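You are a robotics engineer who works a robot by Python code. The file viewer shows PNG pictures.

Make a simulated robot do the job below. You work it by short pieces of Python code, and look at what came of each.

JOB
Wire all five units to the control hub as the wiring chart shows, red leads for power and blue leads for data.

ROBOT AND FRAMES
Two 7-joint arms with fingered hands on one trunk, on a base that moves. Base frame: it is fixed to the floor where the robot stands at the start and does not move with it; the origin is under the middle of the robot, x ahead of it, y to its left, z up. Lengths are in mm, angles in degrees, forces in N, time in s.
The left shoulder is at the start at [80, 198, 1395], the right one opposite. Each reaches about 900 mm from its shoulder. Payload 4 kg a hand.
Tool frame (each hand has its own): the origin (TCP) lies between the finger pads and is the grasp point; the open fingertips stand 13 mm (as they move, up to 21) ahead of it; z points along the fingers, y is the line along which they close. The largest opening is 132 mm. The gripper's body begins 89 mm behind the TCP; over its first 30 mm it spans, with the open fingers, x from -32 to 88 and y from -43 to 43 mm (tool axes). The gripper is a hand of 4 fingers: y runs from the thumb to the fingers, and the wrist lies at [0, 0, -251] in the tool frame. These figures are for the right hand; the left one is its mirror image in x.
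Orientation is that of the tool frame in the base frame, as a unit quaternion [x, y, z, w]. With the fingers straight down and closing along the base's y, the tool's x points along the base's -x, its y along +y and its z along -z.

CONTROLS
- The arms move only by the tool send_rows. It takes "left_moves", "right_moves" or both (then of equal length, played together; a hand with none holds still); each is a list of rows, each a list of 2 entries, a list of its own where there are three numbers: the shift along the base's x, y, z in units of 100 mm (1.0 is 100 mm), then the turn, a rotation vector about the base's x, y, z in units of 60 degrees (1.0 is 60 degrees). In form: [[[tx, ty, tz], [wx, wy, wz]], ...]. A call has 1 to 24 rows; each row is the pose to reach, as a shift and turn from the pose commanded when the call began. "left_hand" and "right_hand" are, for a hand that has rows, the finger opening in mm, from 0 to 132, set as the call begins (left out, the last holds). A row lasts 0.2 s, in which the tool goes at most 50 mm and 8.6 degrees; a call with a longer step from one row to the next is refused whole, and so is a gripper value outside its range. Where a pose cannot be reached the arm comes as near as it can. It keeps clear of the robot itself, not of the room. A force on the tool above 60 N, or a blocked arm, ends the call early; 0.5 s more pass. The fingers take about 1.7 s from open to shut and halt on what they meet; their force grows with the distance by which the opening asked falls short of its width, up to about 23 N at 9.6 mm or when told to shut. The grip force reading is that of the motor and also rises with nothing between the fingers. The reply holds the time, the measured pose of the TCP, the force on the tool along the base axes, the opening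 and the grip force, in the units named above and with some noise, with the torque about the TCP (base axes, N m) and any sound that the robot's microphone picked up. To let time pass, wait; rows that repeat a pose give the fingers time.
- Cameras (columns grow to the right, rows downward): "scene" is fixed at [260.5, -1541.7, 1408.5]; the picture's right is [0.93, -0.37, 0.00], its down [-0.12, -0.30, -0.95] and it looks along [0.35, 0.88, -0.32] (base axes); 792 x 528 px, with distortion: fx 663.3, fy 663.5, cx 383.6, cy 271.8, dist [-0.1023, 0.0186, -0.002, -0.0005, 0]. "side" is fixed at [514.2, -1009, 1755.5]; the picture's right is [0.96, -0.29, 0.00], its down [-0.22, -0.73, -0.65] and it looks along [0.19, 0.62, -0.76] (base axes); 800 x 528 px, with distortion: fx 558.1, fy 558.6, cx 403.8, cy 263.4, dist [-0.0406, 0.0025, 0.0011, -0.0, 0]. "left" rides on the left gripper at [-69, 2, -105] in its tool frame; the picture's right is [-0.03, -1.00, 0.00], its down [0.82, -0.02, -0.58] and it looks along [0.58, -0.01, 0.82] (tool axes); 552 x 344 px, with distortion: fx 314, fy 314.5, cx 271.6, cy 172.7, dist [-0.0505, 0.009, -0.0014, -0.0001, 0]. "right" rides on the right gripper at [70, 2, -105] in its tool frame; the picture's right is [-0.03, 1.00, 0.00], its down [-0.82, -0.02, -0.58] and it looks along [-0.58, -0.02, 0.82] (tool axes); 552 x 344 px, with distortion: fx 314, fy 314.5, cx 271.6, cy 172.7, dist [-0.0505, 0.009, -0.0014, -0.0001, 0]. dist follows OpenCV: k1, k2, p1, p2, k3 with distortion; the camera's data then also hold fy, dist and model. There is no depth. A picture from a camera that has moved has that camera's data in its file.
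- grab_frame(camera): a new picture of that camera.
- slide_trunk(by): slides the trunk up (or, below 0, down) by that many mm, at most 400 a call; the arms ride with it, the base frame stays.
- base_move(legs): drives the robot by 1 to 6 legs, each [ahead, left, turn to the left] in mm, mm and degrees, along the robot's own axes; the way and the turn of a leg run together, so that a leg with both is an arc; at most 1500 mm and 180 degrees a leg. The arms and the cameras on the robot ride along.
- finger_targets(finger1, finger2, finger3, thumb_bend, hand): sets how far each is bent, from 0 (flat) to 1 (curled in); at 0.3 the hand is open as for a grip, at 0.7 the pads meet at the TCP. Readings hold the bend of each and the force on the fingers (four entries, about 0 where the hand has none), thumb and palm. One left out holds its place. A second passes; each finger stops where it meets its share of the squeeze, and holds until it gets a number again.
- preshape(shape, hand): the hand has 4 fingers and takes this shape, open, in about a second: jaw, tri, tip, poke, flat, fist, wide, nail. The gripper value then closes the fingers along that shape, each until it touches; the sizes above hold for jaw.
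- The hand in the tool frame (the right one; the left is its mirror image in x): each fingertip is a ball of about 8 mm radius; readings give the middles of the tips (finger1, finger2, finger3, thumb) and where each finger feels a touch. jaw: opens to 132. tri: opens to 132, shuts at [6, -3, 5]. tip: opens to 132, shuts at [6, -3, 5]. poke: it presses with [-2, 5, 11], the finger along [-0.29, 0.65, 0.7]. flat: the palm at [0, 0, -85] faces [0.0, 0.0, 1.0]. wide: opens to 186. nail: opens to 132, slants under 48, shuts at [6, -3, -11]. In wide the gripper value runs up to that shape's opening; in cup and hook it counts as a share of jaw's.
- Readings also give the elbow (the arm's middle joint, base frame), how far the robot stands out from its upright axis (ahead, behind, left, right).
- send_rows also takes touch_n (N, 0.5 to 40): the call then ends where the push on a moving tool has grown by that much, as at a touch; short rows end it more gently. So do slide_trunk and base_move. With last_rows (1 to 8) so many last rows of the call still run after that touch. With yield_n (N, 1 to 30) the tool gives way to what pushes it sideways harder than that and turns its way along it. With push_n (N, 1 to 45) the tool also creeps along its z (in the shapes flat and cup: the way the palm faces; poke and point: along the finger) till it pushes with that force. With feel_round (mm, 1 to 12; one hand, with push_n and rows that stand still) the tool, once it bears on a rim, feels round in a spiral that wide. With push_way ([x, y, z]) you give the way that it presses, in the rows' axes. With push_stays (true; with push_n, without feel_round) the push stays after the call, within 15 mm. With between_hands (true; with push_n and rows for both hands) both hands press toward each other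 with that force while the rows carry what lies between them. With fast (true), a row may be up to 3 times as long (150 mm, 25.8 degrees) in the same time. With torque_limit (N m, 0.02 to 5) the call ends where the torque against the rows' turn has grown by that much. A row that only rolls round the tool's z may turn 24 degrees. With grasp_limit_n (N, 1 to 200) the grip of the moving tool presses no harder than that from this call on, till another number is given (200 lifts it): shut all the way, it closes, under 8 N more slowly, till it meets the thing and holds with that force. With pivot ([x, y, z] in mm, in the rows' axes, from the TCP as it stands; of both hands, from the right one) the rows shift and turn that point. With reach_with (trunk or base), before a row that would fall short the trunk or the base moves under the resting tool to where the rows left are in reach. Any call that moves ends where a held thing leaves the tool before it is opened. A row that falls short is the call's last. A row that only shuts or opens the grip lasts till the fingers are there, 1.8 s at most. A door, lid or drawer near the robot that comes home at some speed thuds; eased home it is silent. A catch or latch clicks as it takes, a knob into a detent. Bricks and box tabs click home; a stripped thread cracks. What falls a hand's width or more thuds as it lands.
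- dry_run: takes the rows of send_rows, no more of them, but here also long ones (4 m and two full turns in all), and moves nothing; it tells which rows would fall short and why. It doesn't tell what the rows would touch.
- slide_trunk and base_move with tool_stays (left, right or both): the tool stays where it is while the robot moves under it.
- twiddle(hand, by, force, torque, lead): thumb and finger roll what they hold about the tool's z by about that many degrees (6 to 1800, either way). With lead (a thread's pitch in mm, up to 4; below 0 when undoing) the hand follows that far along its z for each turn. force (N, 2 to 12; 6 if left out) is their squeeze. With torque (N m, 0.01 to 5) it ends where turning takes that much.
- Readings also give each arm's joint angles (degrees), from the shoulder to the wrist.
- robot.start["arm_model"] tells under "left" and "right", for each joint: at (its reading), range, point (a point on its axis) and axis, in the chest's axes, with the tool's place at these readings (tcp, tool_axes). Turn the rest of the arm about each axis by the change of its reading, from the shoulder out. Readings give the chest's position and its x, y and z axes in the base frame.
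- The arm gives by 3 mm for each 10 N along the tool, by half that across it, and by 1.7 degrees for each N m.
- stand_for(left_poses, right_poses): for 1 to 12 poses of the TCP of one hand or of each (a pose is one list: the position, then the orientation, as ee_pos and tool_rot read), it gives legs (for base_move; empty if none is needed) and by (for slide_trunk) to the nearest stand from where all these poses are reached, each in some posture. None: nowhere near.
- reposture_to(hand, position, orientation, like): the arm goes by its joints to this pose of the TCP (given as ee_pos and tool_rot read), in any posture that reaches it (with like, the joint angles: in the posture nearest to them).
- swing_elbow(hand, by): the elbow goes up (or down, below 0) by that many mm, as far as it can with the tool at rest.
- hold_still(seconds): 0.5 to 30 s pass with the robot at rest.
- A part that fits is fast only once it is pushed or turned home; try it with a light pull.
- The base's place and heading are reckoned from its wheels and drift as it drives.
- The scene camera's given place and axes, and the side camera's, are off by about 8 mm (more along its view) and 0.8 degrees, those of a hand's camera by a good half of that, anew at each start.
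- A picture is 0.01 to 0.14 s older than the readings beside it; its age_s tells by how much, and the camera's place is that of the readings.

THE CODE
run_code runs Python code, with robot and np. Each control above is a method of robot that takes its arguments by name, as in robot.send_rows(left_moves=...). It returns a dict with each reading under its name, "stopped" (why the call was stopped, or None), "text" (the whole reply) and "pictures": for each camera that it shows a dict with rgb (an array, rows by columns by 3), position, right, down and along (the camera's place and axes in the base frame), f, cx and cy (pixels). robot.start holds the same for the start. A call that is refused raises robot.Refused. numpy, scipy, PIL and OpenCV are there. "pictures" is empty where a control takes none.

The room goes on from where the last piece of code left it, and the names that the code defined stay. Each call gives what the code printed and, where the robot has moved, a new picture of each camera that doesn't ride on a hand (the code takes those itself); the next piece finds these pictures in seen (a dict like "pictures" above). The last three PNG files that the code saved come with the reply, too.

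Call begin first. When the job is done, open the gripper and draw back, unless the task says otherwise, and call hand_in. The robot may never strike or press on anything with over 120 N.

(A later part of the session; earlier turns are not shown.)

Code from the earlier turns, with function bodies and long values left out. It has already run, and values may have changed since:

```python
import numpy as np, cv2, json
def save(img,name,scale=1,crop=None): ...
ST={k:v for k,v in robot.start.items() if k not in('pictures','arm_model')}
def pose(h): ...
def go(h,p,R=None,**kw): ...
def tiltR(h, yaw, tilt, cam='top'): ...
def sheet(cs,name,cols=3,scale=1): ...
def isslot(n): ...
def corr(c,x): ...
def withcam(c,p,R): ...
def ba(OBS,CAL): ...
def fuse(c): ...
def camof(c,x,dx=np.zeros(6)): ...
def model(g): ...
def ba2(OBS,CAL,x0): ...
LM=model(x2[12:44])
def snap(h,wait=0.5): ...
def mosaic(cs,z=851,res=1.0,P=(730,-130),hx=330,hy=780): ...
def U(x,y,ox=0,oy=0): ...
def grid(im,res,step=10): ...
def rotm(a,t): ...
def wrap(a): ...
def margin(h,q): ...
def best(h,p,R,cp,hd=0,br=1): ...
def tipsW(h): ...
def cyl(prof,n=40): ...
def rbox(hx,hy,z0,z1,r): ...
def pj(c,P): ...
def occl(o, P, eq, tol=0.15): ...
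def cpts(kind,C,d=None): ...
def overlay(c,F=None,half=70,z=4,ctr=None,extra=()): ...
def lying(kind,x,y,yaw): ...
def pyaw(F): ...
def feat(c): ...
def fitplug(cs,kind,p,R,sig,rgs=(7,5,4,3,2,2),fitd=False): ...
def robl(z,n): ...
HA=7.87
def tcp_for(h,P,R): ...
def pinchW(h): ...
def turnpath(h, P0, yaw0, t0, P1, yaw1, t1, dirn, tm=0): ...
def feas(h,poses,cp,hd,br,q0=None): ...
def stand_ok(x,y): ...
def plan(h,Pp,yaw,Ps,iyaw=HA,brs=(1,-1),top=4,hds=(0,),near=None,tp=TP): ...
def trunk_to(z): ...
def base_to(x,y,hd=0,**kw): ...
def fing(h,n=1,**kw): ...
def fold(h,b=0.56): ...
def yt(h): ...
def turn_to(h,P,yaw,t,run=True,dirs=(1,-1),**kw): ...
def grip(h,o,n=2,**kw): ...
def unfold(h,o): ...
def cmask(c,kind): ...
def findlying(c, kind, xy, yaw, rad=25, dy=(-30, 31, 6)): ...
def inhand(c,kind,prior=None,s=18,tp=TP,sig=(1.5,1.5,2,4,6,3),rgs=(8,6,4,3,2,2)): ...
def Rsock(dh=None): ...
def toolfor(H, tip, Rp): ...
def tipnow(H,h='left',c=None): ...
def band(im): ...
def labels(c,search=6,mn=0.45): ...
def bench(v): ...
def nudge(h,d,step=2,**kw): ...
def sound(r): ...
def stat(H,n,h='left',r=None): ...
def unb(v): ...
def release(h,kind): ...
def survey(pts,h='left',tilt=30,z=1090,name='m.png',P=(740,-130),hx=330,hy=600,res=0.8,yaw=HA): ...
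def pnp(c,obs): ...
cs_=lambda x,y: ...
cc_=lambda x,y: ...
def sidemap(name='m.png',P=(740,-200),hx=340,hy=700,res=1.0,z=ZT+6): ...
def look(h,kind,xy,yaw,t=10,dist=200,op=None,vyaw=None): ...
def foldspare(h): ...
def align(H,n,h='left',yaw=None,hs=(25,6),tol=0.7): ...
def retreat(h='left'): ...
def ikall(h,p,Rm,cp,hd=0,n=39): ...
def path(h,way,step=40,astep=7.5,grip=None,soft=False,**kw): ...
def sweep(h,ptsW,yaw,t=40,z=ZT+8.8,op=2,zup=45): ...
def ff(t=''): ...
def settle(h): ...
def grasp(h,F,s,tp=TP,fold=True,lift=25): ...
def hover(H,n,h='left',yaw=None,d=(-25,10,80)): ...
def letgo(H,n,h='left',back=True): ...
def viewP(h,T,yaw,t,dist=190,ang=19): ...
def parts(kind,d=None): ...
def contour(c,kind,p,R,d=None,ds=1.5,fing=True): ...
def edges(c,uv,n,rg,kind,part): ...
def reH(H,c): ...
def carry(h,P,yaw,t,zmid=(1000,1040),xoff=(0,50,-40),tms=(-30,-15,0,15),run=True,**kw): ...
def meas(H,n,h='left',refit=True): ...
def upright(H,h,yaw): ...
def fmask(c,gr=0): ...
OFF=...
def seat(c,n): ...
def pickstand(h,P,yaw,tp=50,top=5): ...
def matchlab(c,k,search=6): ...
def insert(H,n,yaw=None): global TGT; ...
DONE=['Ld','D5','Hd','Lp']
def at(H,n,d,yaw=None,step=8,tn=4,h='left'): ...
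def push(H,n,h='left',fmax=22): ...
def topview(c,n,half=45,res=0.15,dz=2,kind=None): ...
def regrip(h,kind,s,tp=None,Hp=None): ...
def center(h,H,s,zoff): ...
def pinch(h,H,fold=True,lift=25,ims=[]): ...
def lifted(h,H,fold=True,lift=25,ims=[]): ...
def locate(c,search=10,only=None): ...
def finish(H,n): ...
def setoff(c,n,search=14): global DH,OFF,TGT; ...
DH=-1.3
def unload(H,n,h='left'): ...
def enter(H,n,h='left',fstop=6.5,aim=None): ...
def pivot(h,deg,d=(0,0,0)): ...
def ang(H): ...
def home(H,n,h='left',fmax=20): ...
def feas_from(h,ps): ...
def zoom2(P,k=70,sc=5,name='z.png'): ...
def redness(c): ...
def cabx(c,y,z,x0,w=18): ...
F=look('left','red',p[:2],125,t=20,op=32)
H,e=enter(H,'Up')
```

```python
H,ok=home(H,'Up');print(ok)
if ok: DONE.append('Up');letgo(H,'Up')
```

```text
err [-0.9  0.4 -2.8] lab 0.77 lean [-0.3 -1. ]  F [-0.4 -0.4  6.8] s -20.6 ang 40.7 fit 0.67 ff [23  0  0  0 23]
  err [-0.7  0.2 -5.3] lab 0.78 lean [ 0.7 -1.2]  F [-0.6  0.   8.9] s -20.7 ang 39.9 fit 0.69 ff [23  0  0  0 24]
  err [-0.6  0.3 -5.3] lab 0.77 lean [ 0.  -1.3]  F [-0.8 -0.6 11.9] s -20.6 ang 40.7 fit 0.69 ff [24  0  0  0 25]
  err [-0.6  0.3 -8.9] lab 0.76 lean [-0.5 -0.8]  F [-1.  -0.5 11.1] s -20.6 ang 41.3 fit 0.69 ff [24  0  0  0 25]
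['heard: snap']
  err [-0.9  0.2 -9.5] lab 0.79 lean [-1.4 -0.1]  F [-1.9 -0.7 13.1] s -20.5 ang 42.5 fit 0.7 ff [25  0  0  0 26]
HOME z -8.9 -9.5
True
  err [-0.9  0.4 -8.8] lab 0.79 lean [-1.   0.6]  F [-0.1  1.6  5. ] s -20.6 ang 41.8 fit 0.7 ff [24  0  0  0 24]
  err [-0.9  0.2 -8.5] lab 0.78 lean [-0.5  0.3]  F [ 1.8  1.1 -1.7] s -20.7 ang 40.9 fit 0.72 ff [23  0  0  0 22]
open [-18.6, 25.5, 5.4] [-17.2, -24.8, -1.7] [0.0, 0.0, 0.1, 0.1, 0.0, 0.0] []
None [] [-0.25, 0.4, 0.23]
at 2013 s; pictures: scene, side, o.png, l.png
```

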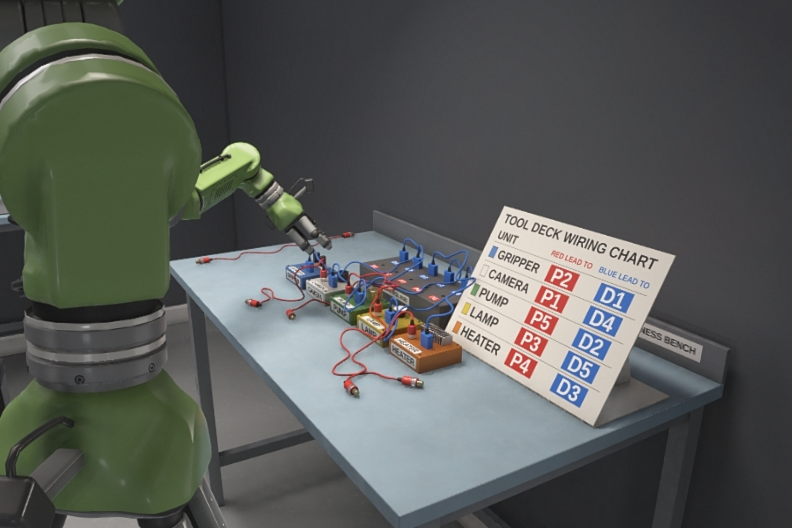

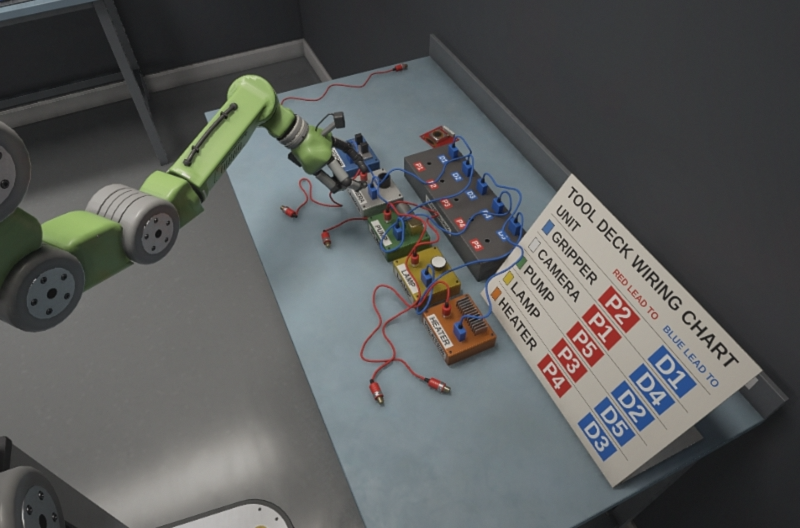

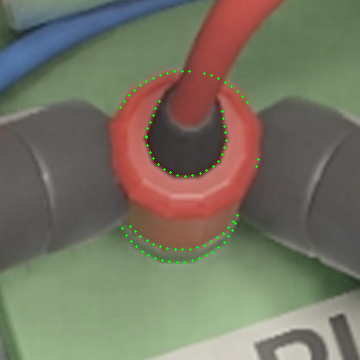

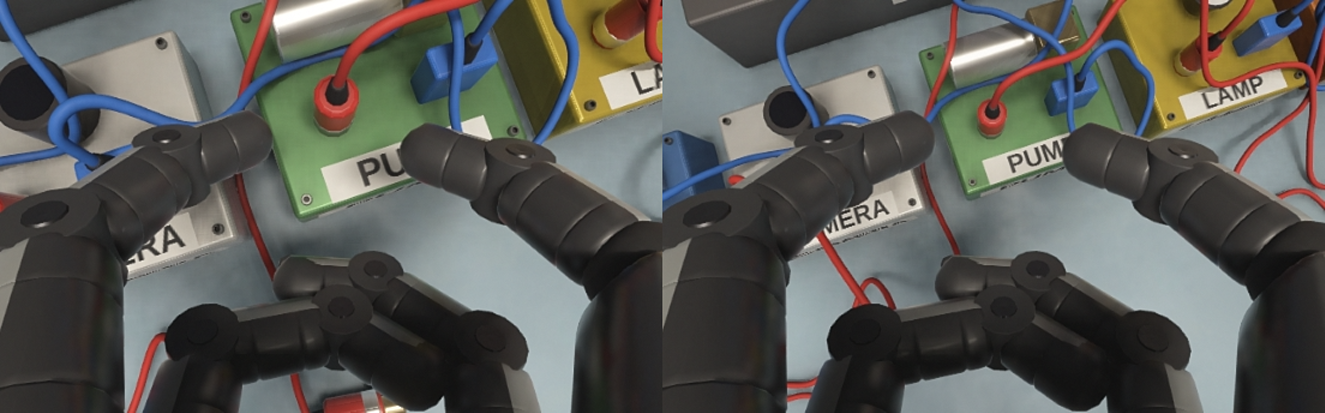

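```python
go('left',pose('left')[0]+[30,0,50]);unfold('left',110)
base_to(30,-560)
cs=survey([(860,-300),(770,-370),(690,-420),(670,-540)],z=1040,P=(750,-400),hx=240,hy=300,res=0.55,tilt=29)
sheet(cs,'l.png',2,1.3)
```

```text
base [34.0, -562.8, -0.7] chest [28.5, -559.5, 1414.9]
turn [(27, 22, 0)]
turn [(28, 0, 0)]
turn [(34, 0, 0)]
turn [(20, 0, 0)]
at 2036 s; pictures: scene, side, m.png, l.png
```

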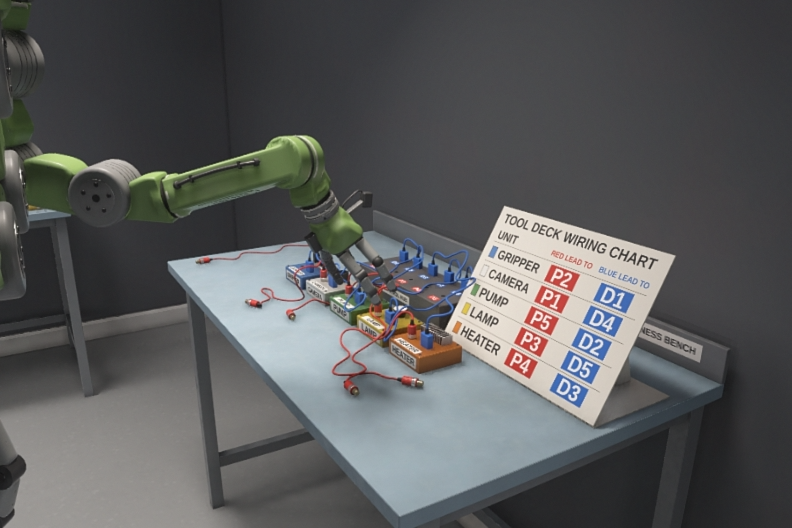

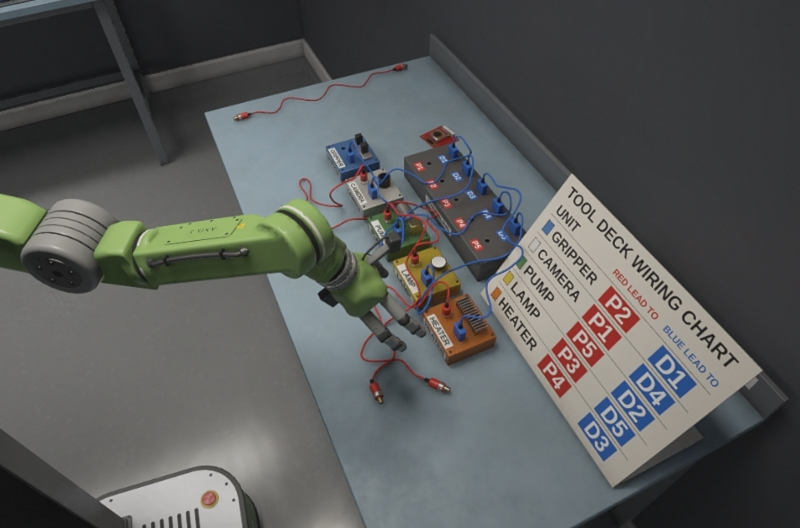

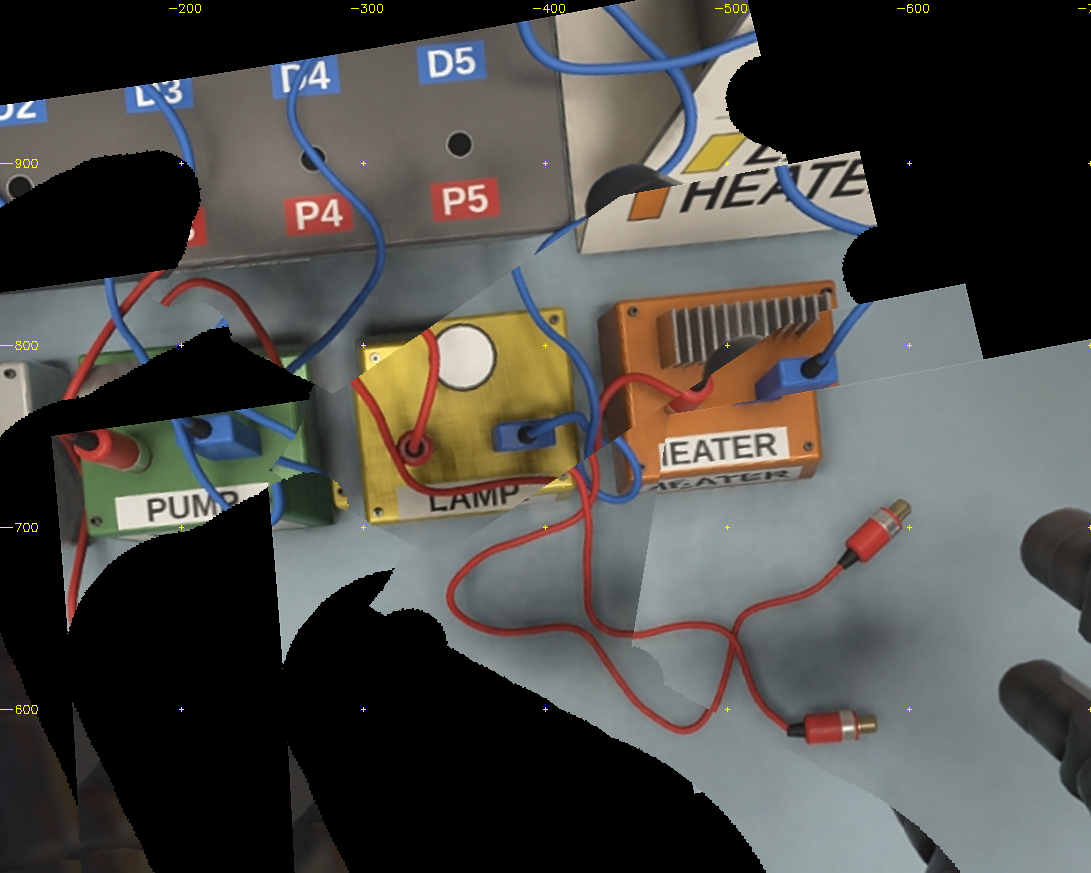

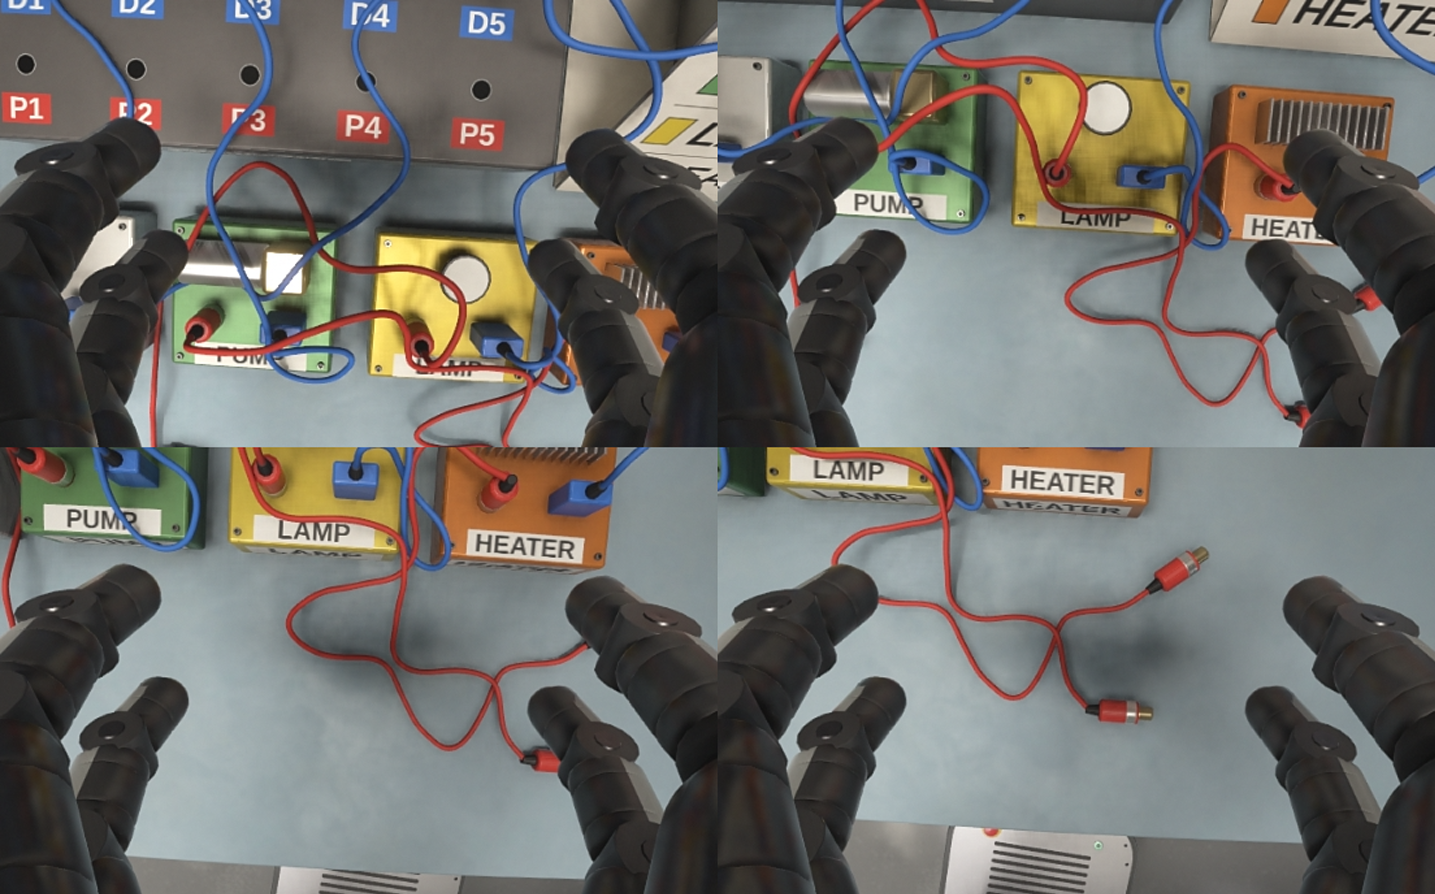

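```python
setoff(cs[0],'P5',14)
p=np.array([591,-572,858.]);OFFp=np.array([OFF[0]-8,OFF[1]+8,0])
res=plan('left',p+OFFp,-88,LM['P5']+OFF,iyaw=HA,brs=(-1,),top=10,tp=53)
pickstand('left',p+OFFp,-88,53,12)
```

```text
seen {'P1': [23.73, -33.78], 'P2': [21.24, -34.16], 'P3': [18.73, -34.45], 'P5': [13.72, -35.28]}
labels {'P1': ([23.68, -33.07], 0.85), 'P2': ([21.16, -33.24], 0.8), 'P3': ([18.54, -33.61], 0.77), 'P4': ([16.02, -33.93], 0.92), 'D4': ([16.41, -36.46], 0.69), 'P5': ([13.64, -35.29], 0.95), 'D5': ([13.54, -35.49], 0.83)}
OFF [ 13.64 -35.28   0.  ] DH -2.22
left br -1 cands 84 [(26.9, 31, 200, -430, 1380, 0, -1, 1), (26.7, 30, 150, -570, 1380, 0, -1, 1), (26.1, 30, 150, -640, 1380, 0, -1, 1), (21.8, 28, 200, -570, 1380, 0, -1, 1), (20.5, 37, 100, -570, 1330, 0, -1, 1), (20.5, 37, 100, -640, 1330, 0, -1, 1), (16.5, 35, 150, -570, 1330, 0, -1, 1), (15.4, 31, 200, -710, 1380, 0, -1, 1), (12.0, 28, 150, -710, 1330, 0, -1, 1), (11.9, 33, 100, -500, 1330, 0, -1, 1)]
[(48, 150, -290, 1280), (48, 200, -220, 1280), (47, 250, -220, 1280), (47, 250, -220, 1330), (46, 200, -290, 1280), (45, 100, -360, 1280), (44, 200, -290, 1330), (43, 100, -290, 1280), (43, 150, -360, 1280), (43, 200, -220, 1330), (42, 50, -430, 1280), (42, 250, -290, 1280)]
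at 2036 s; pictures: none, as the robot has not moved
```

```python
turn_to('left',[740,-300,1080],HA+180,-30)
trunk_to(1385);base_to(150,-570)
grip('left',30)
SP=np.array([18,23,5.])   # spare pair, left tip
def tipto(h,P,loc,R,**kw): return go(h,np.array(P)-R.apply(loc),R,**kw)
R=tiltR('left',HA+DH+180,-30,'low');print(R.as_matrix())
turn_to('left',LM['P4']+OFF+unb([10,0,90]),HA+DH+180,-30);c=snap('left');setoff(c,'P4',14)
save(c,'l.png',1.5);save(topview(c,'P4',70,0.2),'t.png');print(ST['left_fingertips'],tipsW('left') if True else '')
```

```text
turn [(23, 0, 0)]
base [144.3, -569.8, -0.9] chest [151.5, -568.5, 1385.8]
[[-0.86 -0.1   0.5 ]
 [-0.09  1.    0.05]
 [-0.5   0.   -0.87]]
turn [(45, -2, 0)]
seen {'P2': [23.8, -35.21]}
labels {'D2': ([23.92, -36.78], 0.89), 'D3': ([21.32, -36.9], 0.84), 'P4': ([18.69, -35.43], 0.87), 'D4': ([18.5, -35.59], 0.79), 'D5': ([16.09, -37.16], 0.92)}
OFF [ 18.55 -35.69   0.  ] DH -2.27
[[-17.7, 23.5, 4.7], [18.2, 23.0, 5.2], [17.2, -22.4, 5.2], [-17.6, -22.9, 4.9]] [[ 915.97 -276.76  997.54]
 [ 885.28 -280.32  979.25]
 [ 890.65 -325.41  979.72]
 [ 920.59 -322.93  997.29]]
at 2047 s; pictures: scene, side, l.png, t.png
```

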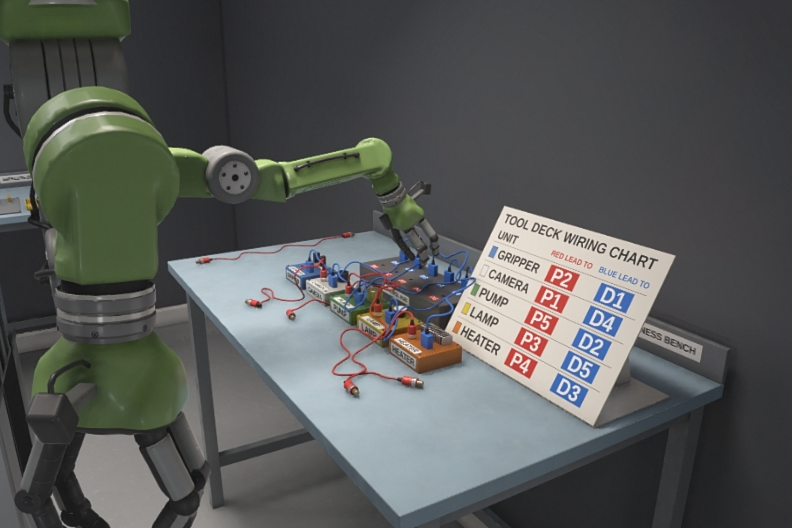

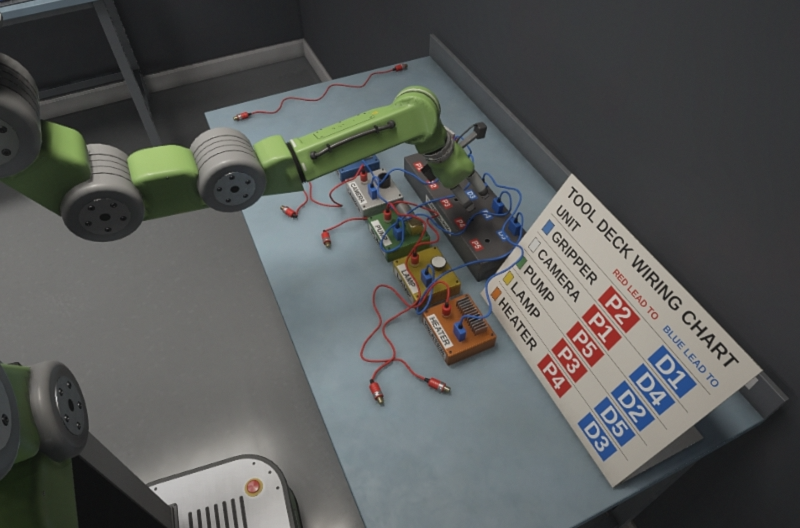

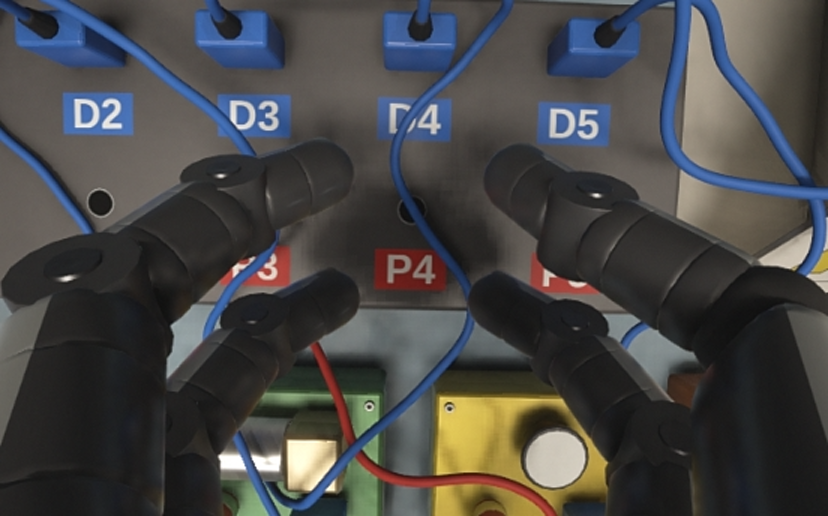

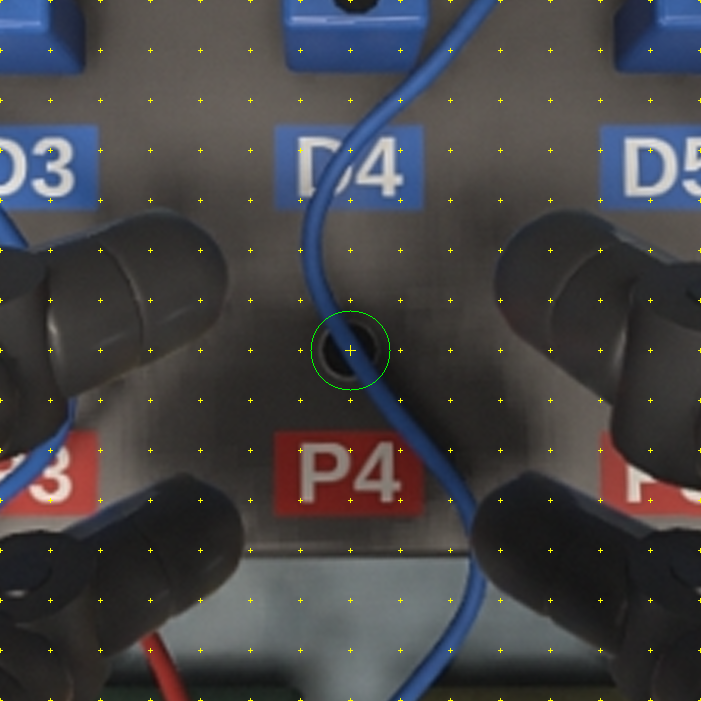

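```python
R=tiltR('left',HA+DH+180,-35,'low');B4=LM['P4']+OFF
tipto('left',B4+unb([8,24,35]),SP,R,step=10,touch_n=4)
r=tipto('left',B4+unb([8,24,9.3]),SP,R,step=2,touch_n=2,soft=True);print(r['stopped'],bench(tipsW('left')[1]-B4),ST['left_finger forces']);a=snap('left')
r=nudge('left',unb([0,-42,0]),step=3,touch_n=4);print(r['stopped'],bench(tipsW('left')[1]-B4),ST['left_finger forces']);b=snap('left')
nudge('left',unb([0,10,4]),step=3);nudge('left',unb([-15,10,60]),step=8,touch_n=4);c=snap('left')
sheet([a,b,c],'l.png',2,1.3);save(topview(c,'P4',70,0.2),'t.png')
```

```text
stopped in row 15 (left hand): the force on the tool changed by as much as was asked; the commanded pose now lies on the row's line, as far along as the tool got [ 9.51 22.81 11.6 ] [0.0, 0.6, 0.5, 0.0, 0.0, 0.0]
None [  9.76 -17.96  11.25] [0.0, 0.7, 1.2, 0.1, 0.1, 0.1]
at 2062 s; pictures: scene, side, l.png, t.png
```

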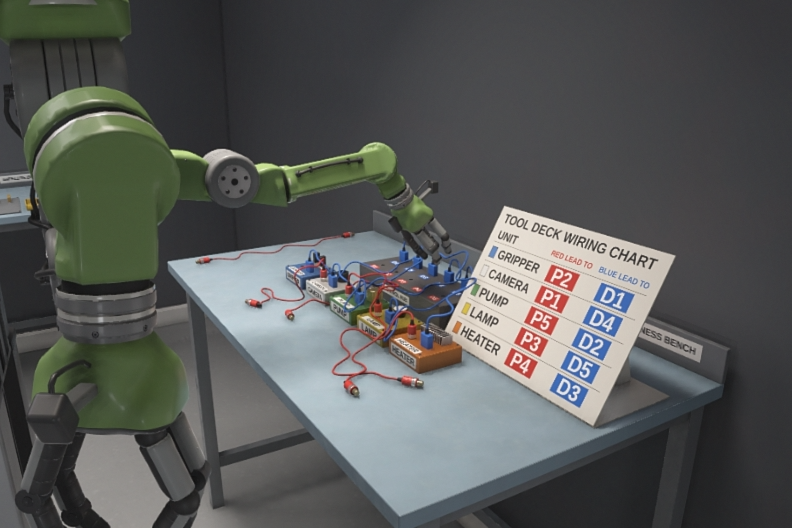

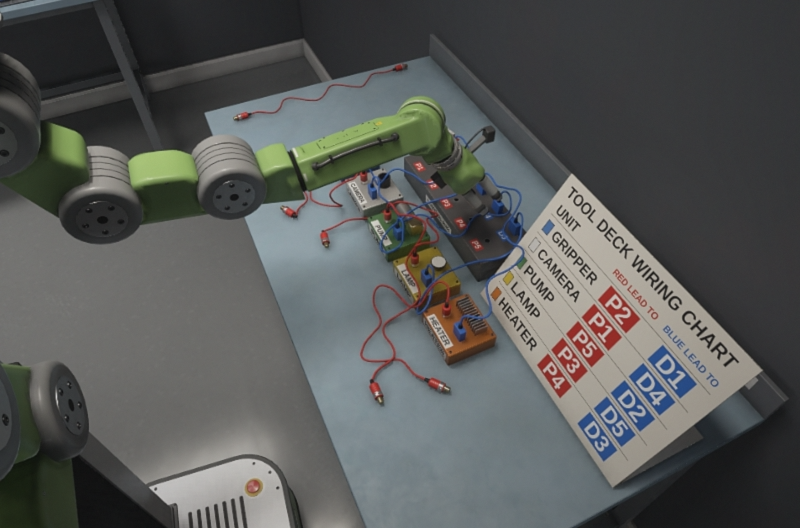

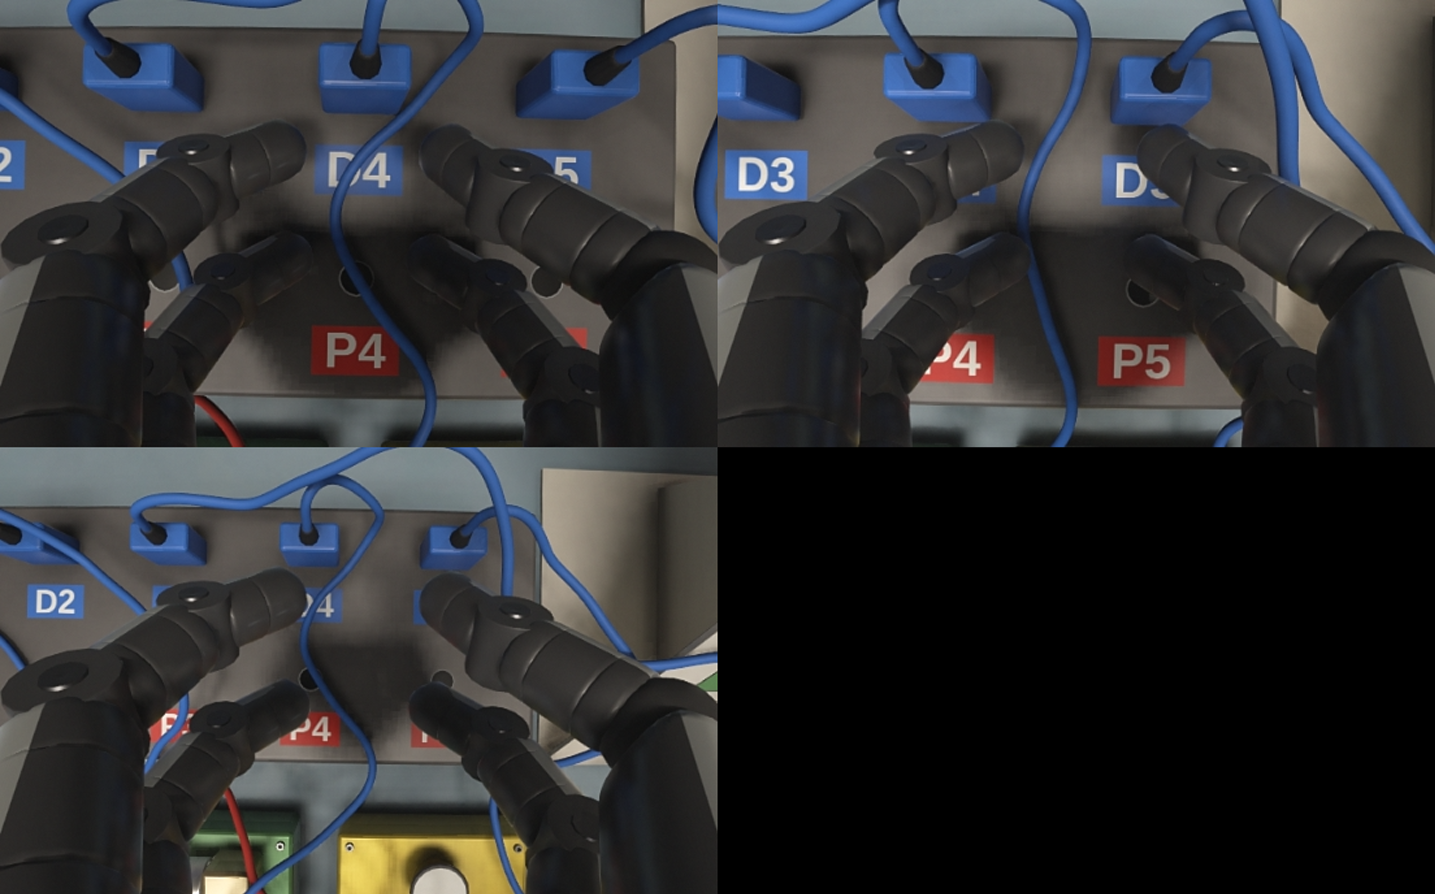

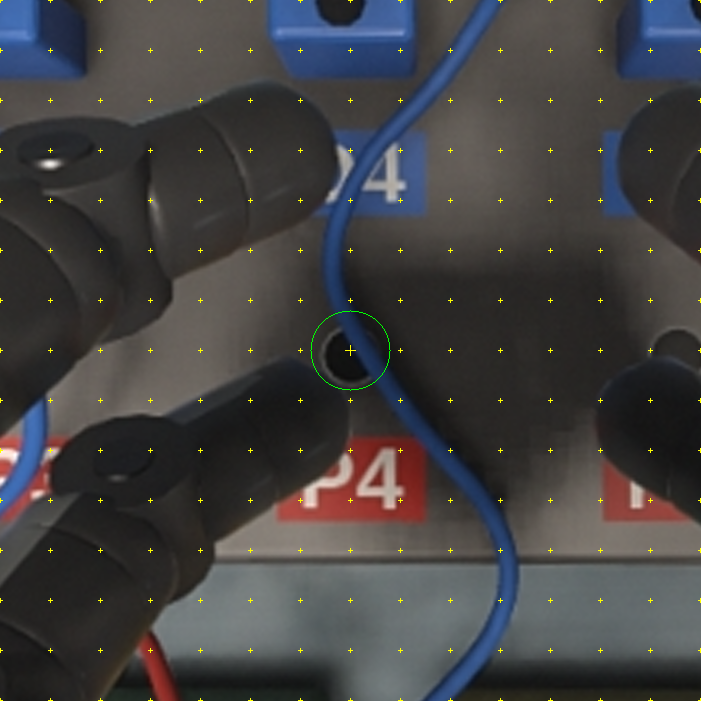

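```python
grip('left',20);SP2=np.array([18,18,5.])
tipto('left',B4+unb([6,19,35]),SP2,R,step=10,touch_n=4)
r=tipto('left',B4+unb([6,19,11.8]),SP2,R,step=2,touch_n=2,soft=True);print(r['stopped'],bench(tipsW('left')[1]-B4),ST['left_finger forces']);a=snap('left')
r=nudge('left',unb([-4,-64,0]),step=3,touch_n=4);print(r['stopped'],bench(tipsW('left')[1]-B4),ST['left_finger forces']);b=snap('left',1.5)
nudge('left',unb([0,25,3]),step=3);nudge('left',unb([-15,15,60]),step=8,touch_n=4);c=snap('left')
sheet([a,b,c],'l.png',2,1.3);save(topview(c,'P4',80,0.22),'t.png')
```

```text
None [ 6.76 19.15 12.19] [0.0, 0.1, 0.0, 0.1, 0.0, 0.0]
None [  3.63 -44.73  11.63] [0.1, 0.4, 0.1, 0.0, 0.1, 0.0]
at 2081 s; pictures: scene, side, l.png, t.png
```

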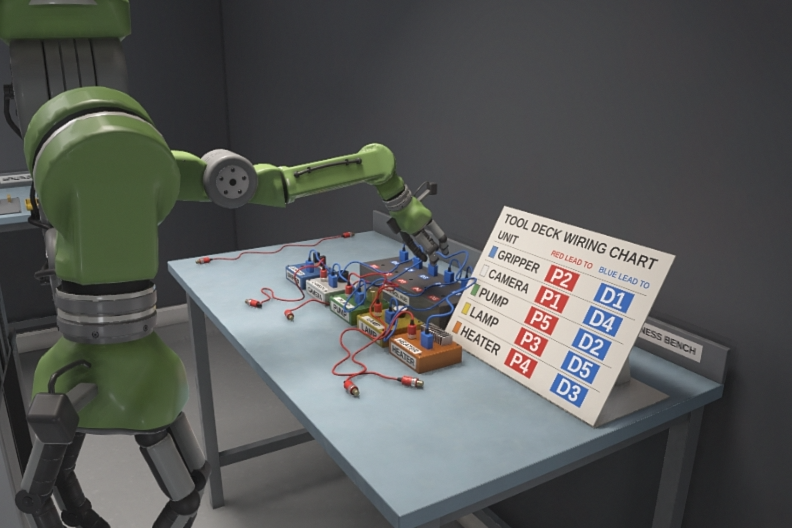

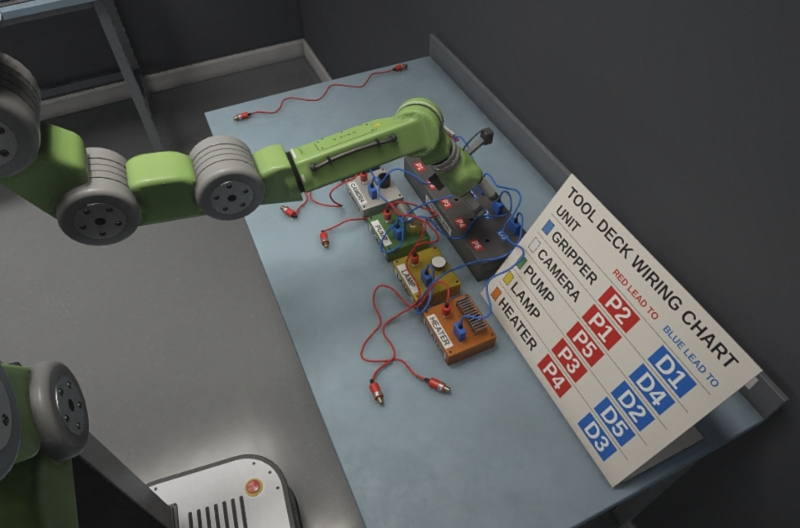

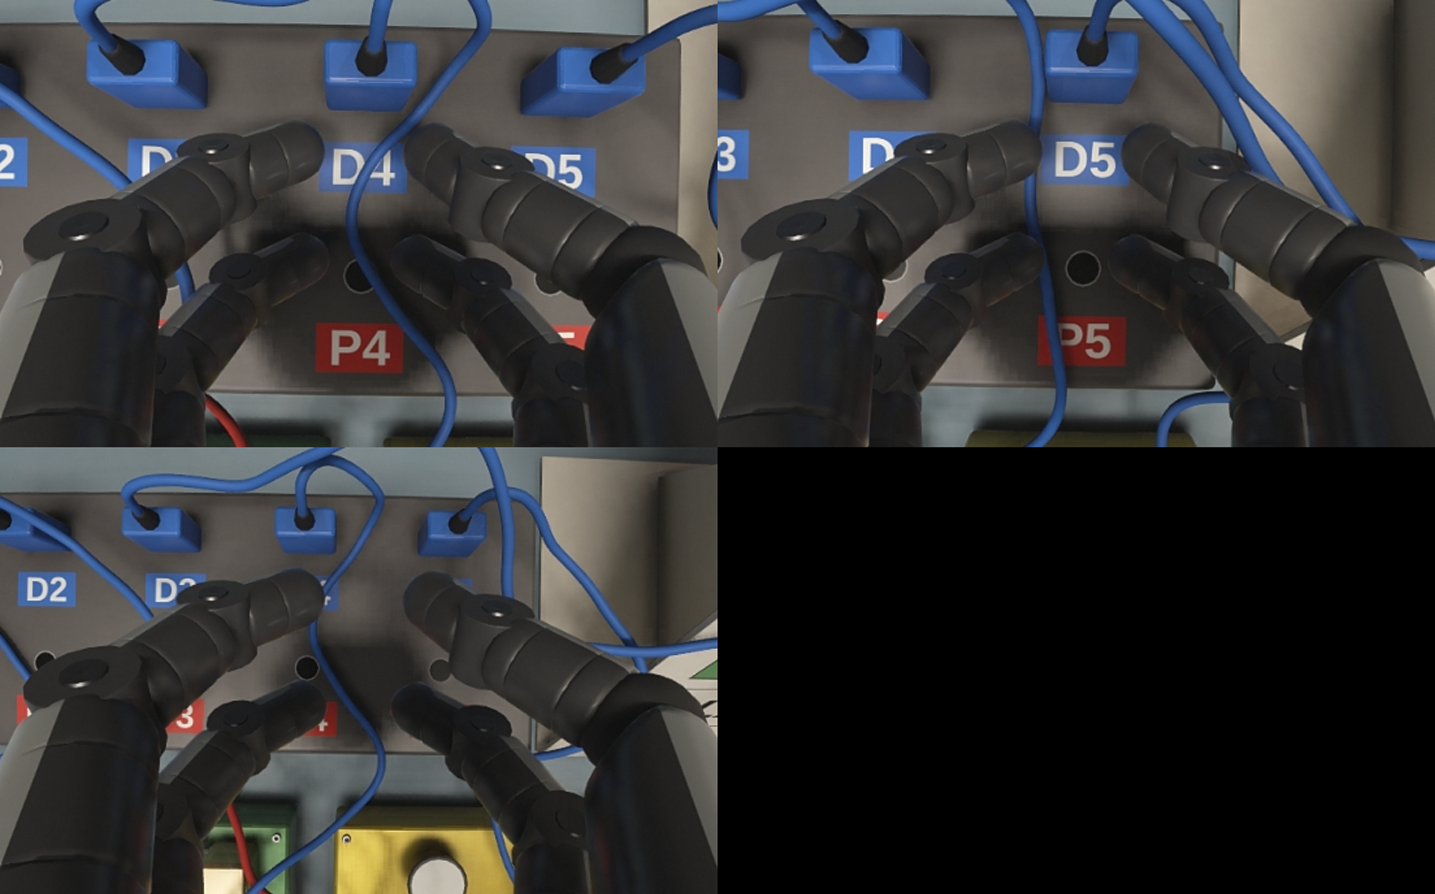

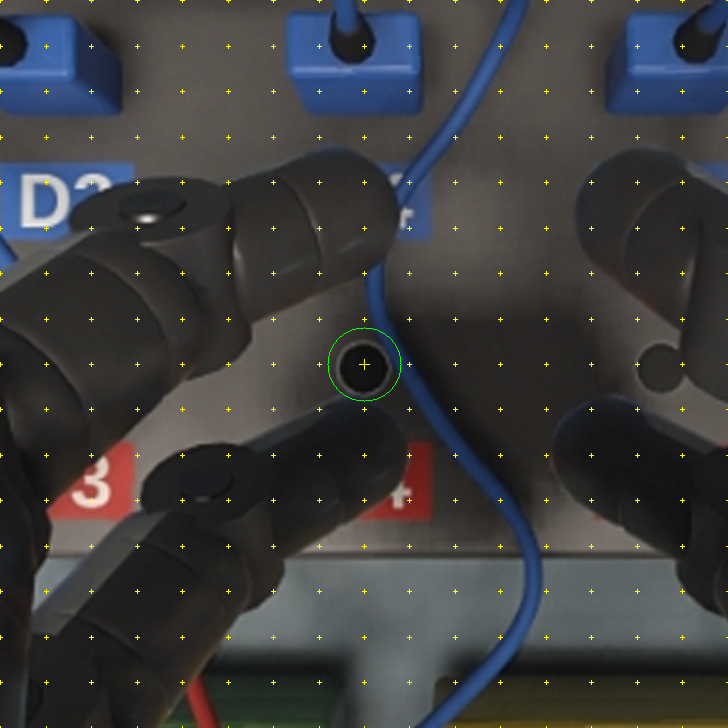

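```python
grip('left',16);SP3=np.array([18,16,5.])
tipto('left',B4+unb([-24,-10,35]),SP3,R,step=10,touch_n=4)
r=tipto('left',B4+unb([-24,-10,11.0]),SP3,R,step=2,touch_n=1.5,soft=True);print(r['stopped'],bench(tipsW('left')[1]-B4),ST['left_finger forces']);a=snap('left')
r=nudge('left',unb([0,-62,0]),step=3,touch_n=4);print(r['stopped'],bench(tipsW('left')[1]-B4),ST['left_finger forces']);b=snap('left',1.5)
nudge('left',unb([0,15,3]),step=3);nudge('left',unb([0,20,60]),step=8,touch_n=4);nudge('left',unb([10,20,10]),step=8);c=snap('left')
sheet([a,b,c],'l.png',2,1.3);save(topview(c,'P4',80,0.22),'t.png')
```

```text
None [-26.18 -10.22  12.42] [0.1, 0.1, 0.0, 0.0, 0.0, 0.0]
None [-26.17 -72.21  12.12] [0.0, 0.1, 0.1, 0.1, 0.0, 0.1]
at 2099 s; pictures: scene, side, l.png, t.png
```

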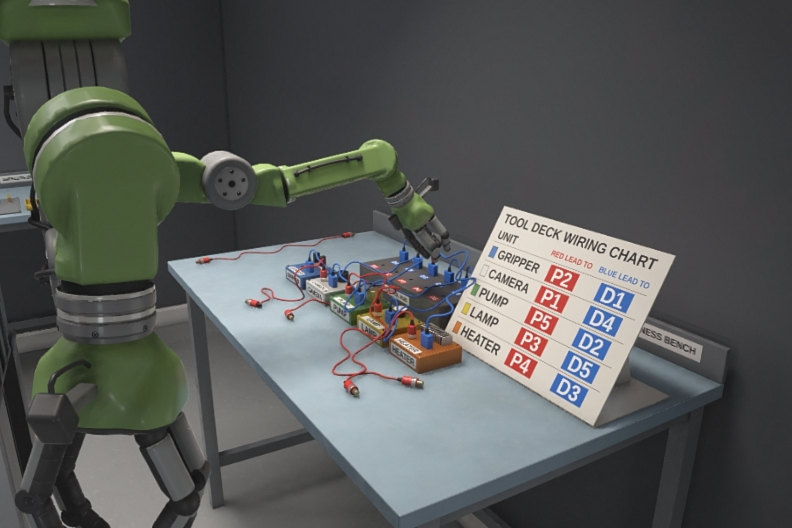

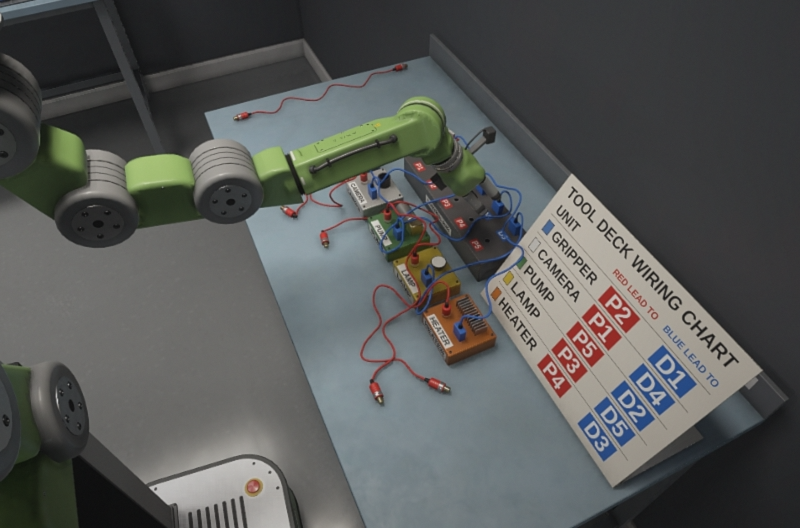

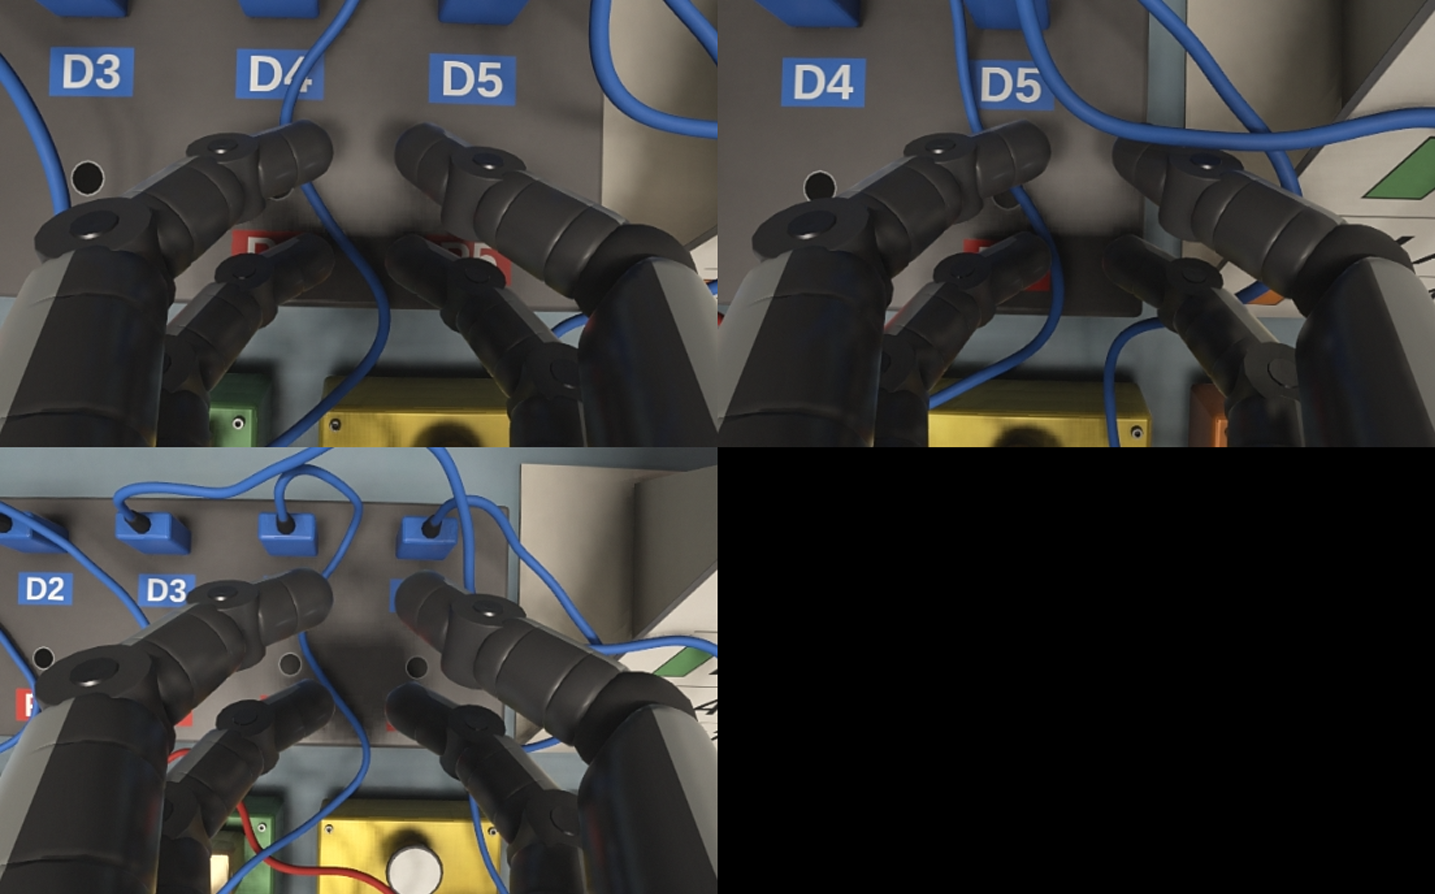

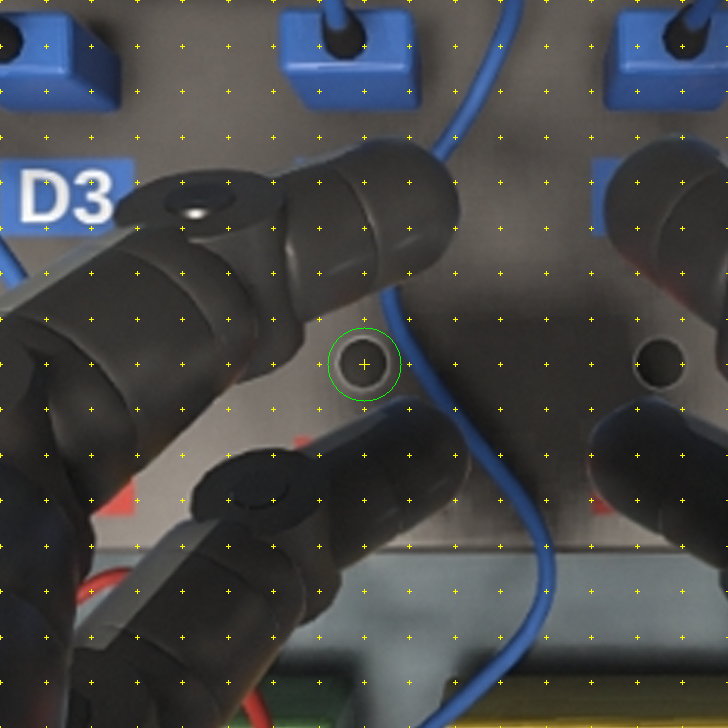

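```python
go('left',pose('left')[0]+[-40,0,60],step=15);grip('left',32)
OFF[:2]=[8,-28];T=p+OFF
carry('left',viewP('left',T,-88,20)+[0,0,70],-88,20,zmid=(1060,1100))
F=look('left','red',p[:2],-88,t=20,op=32)
save(F['c'],'l.png',1.5);save(overlay(F['c'],F,60,3),'o.png')
```

```text
carry [[22.0, -273.8, 15.0, 1060.0, 50.0, 0.0], [17.0, -273.8, 15.0, 1100.0, 50.0, 0.0]]
turn [(22, 0, 0)]
lying [ 613.98 -598.25  859.78] -85.5 score 0.88 0.27 0.75
at 2120 s; pictures: scene, side, l.png, o.png
```

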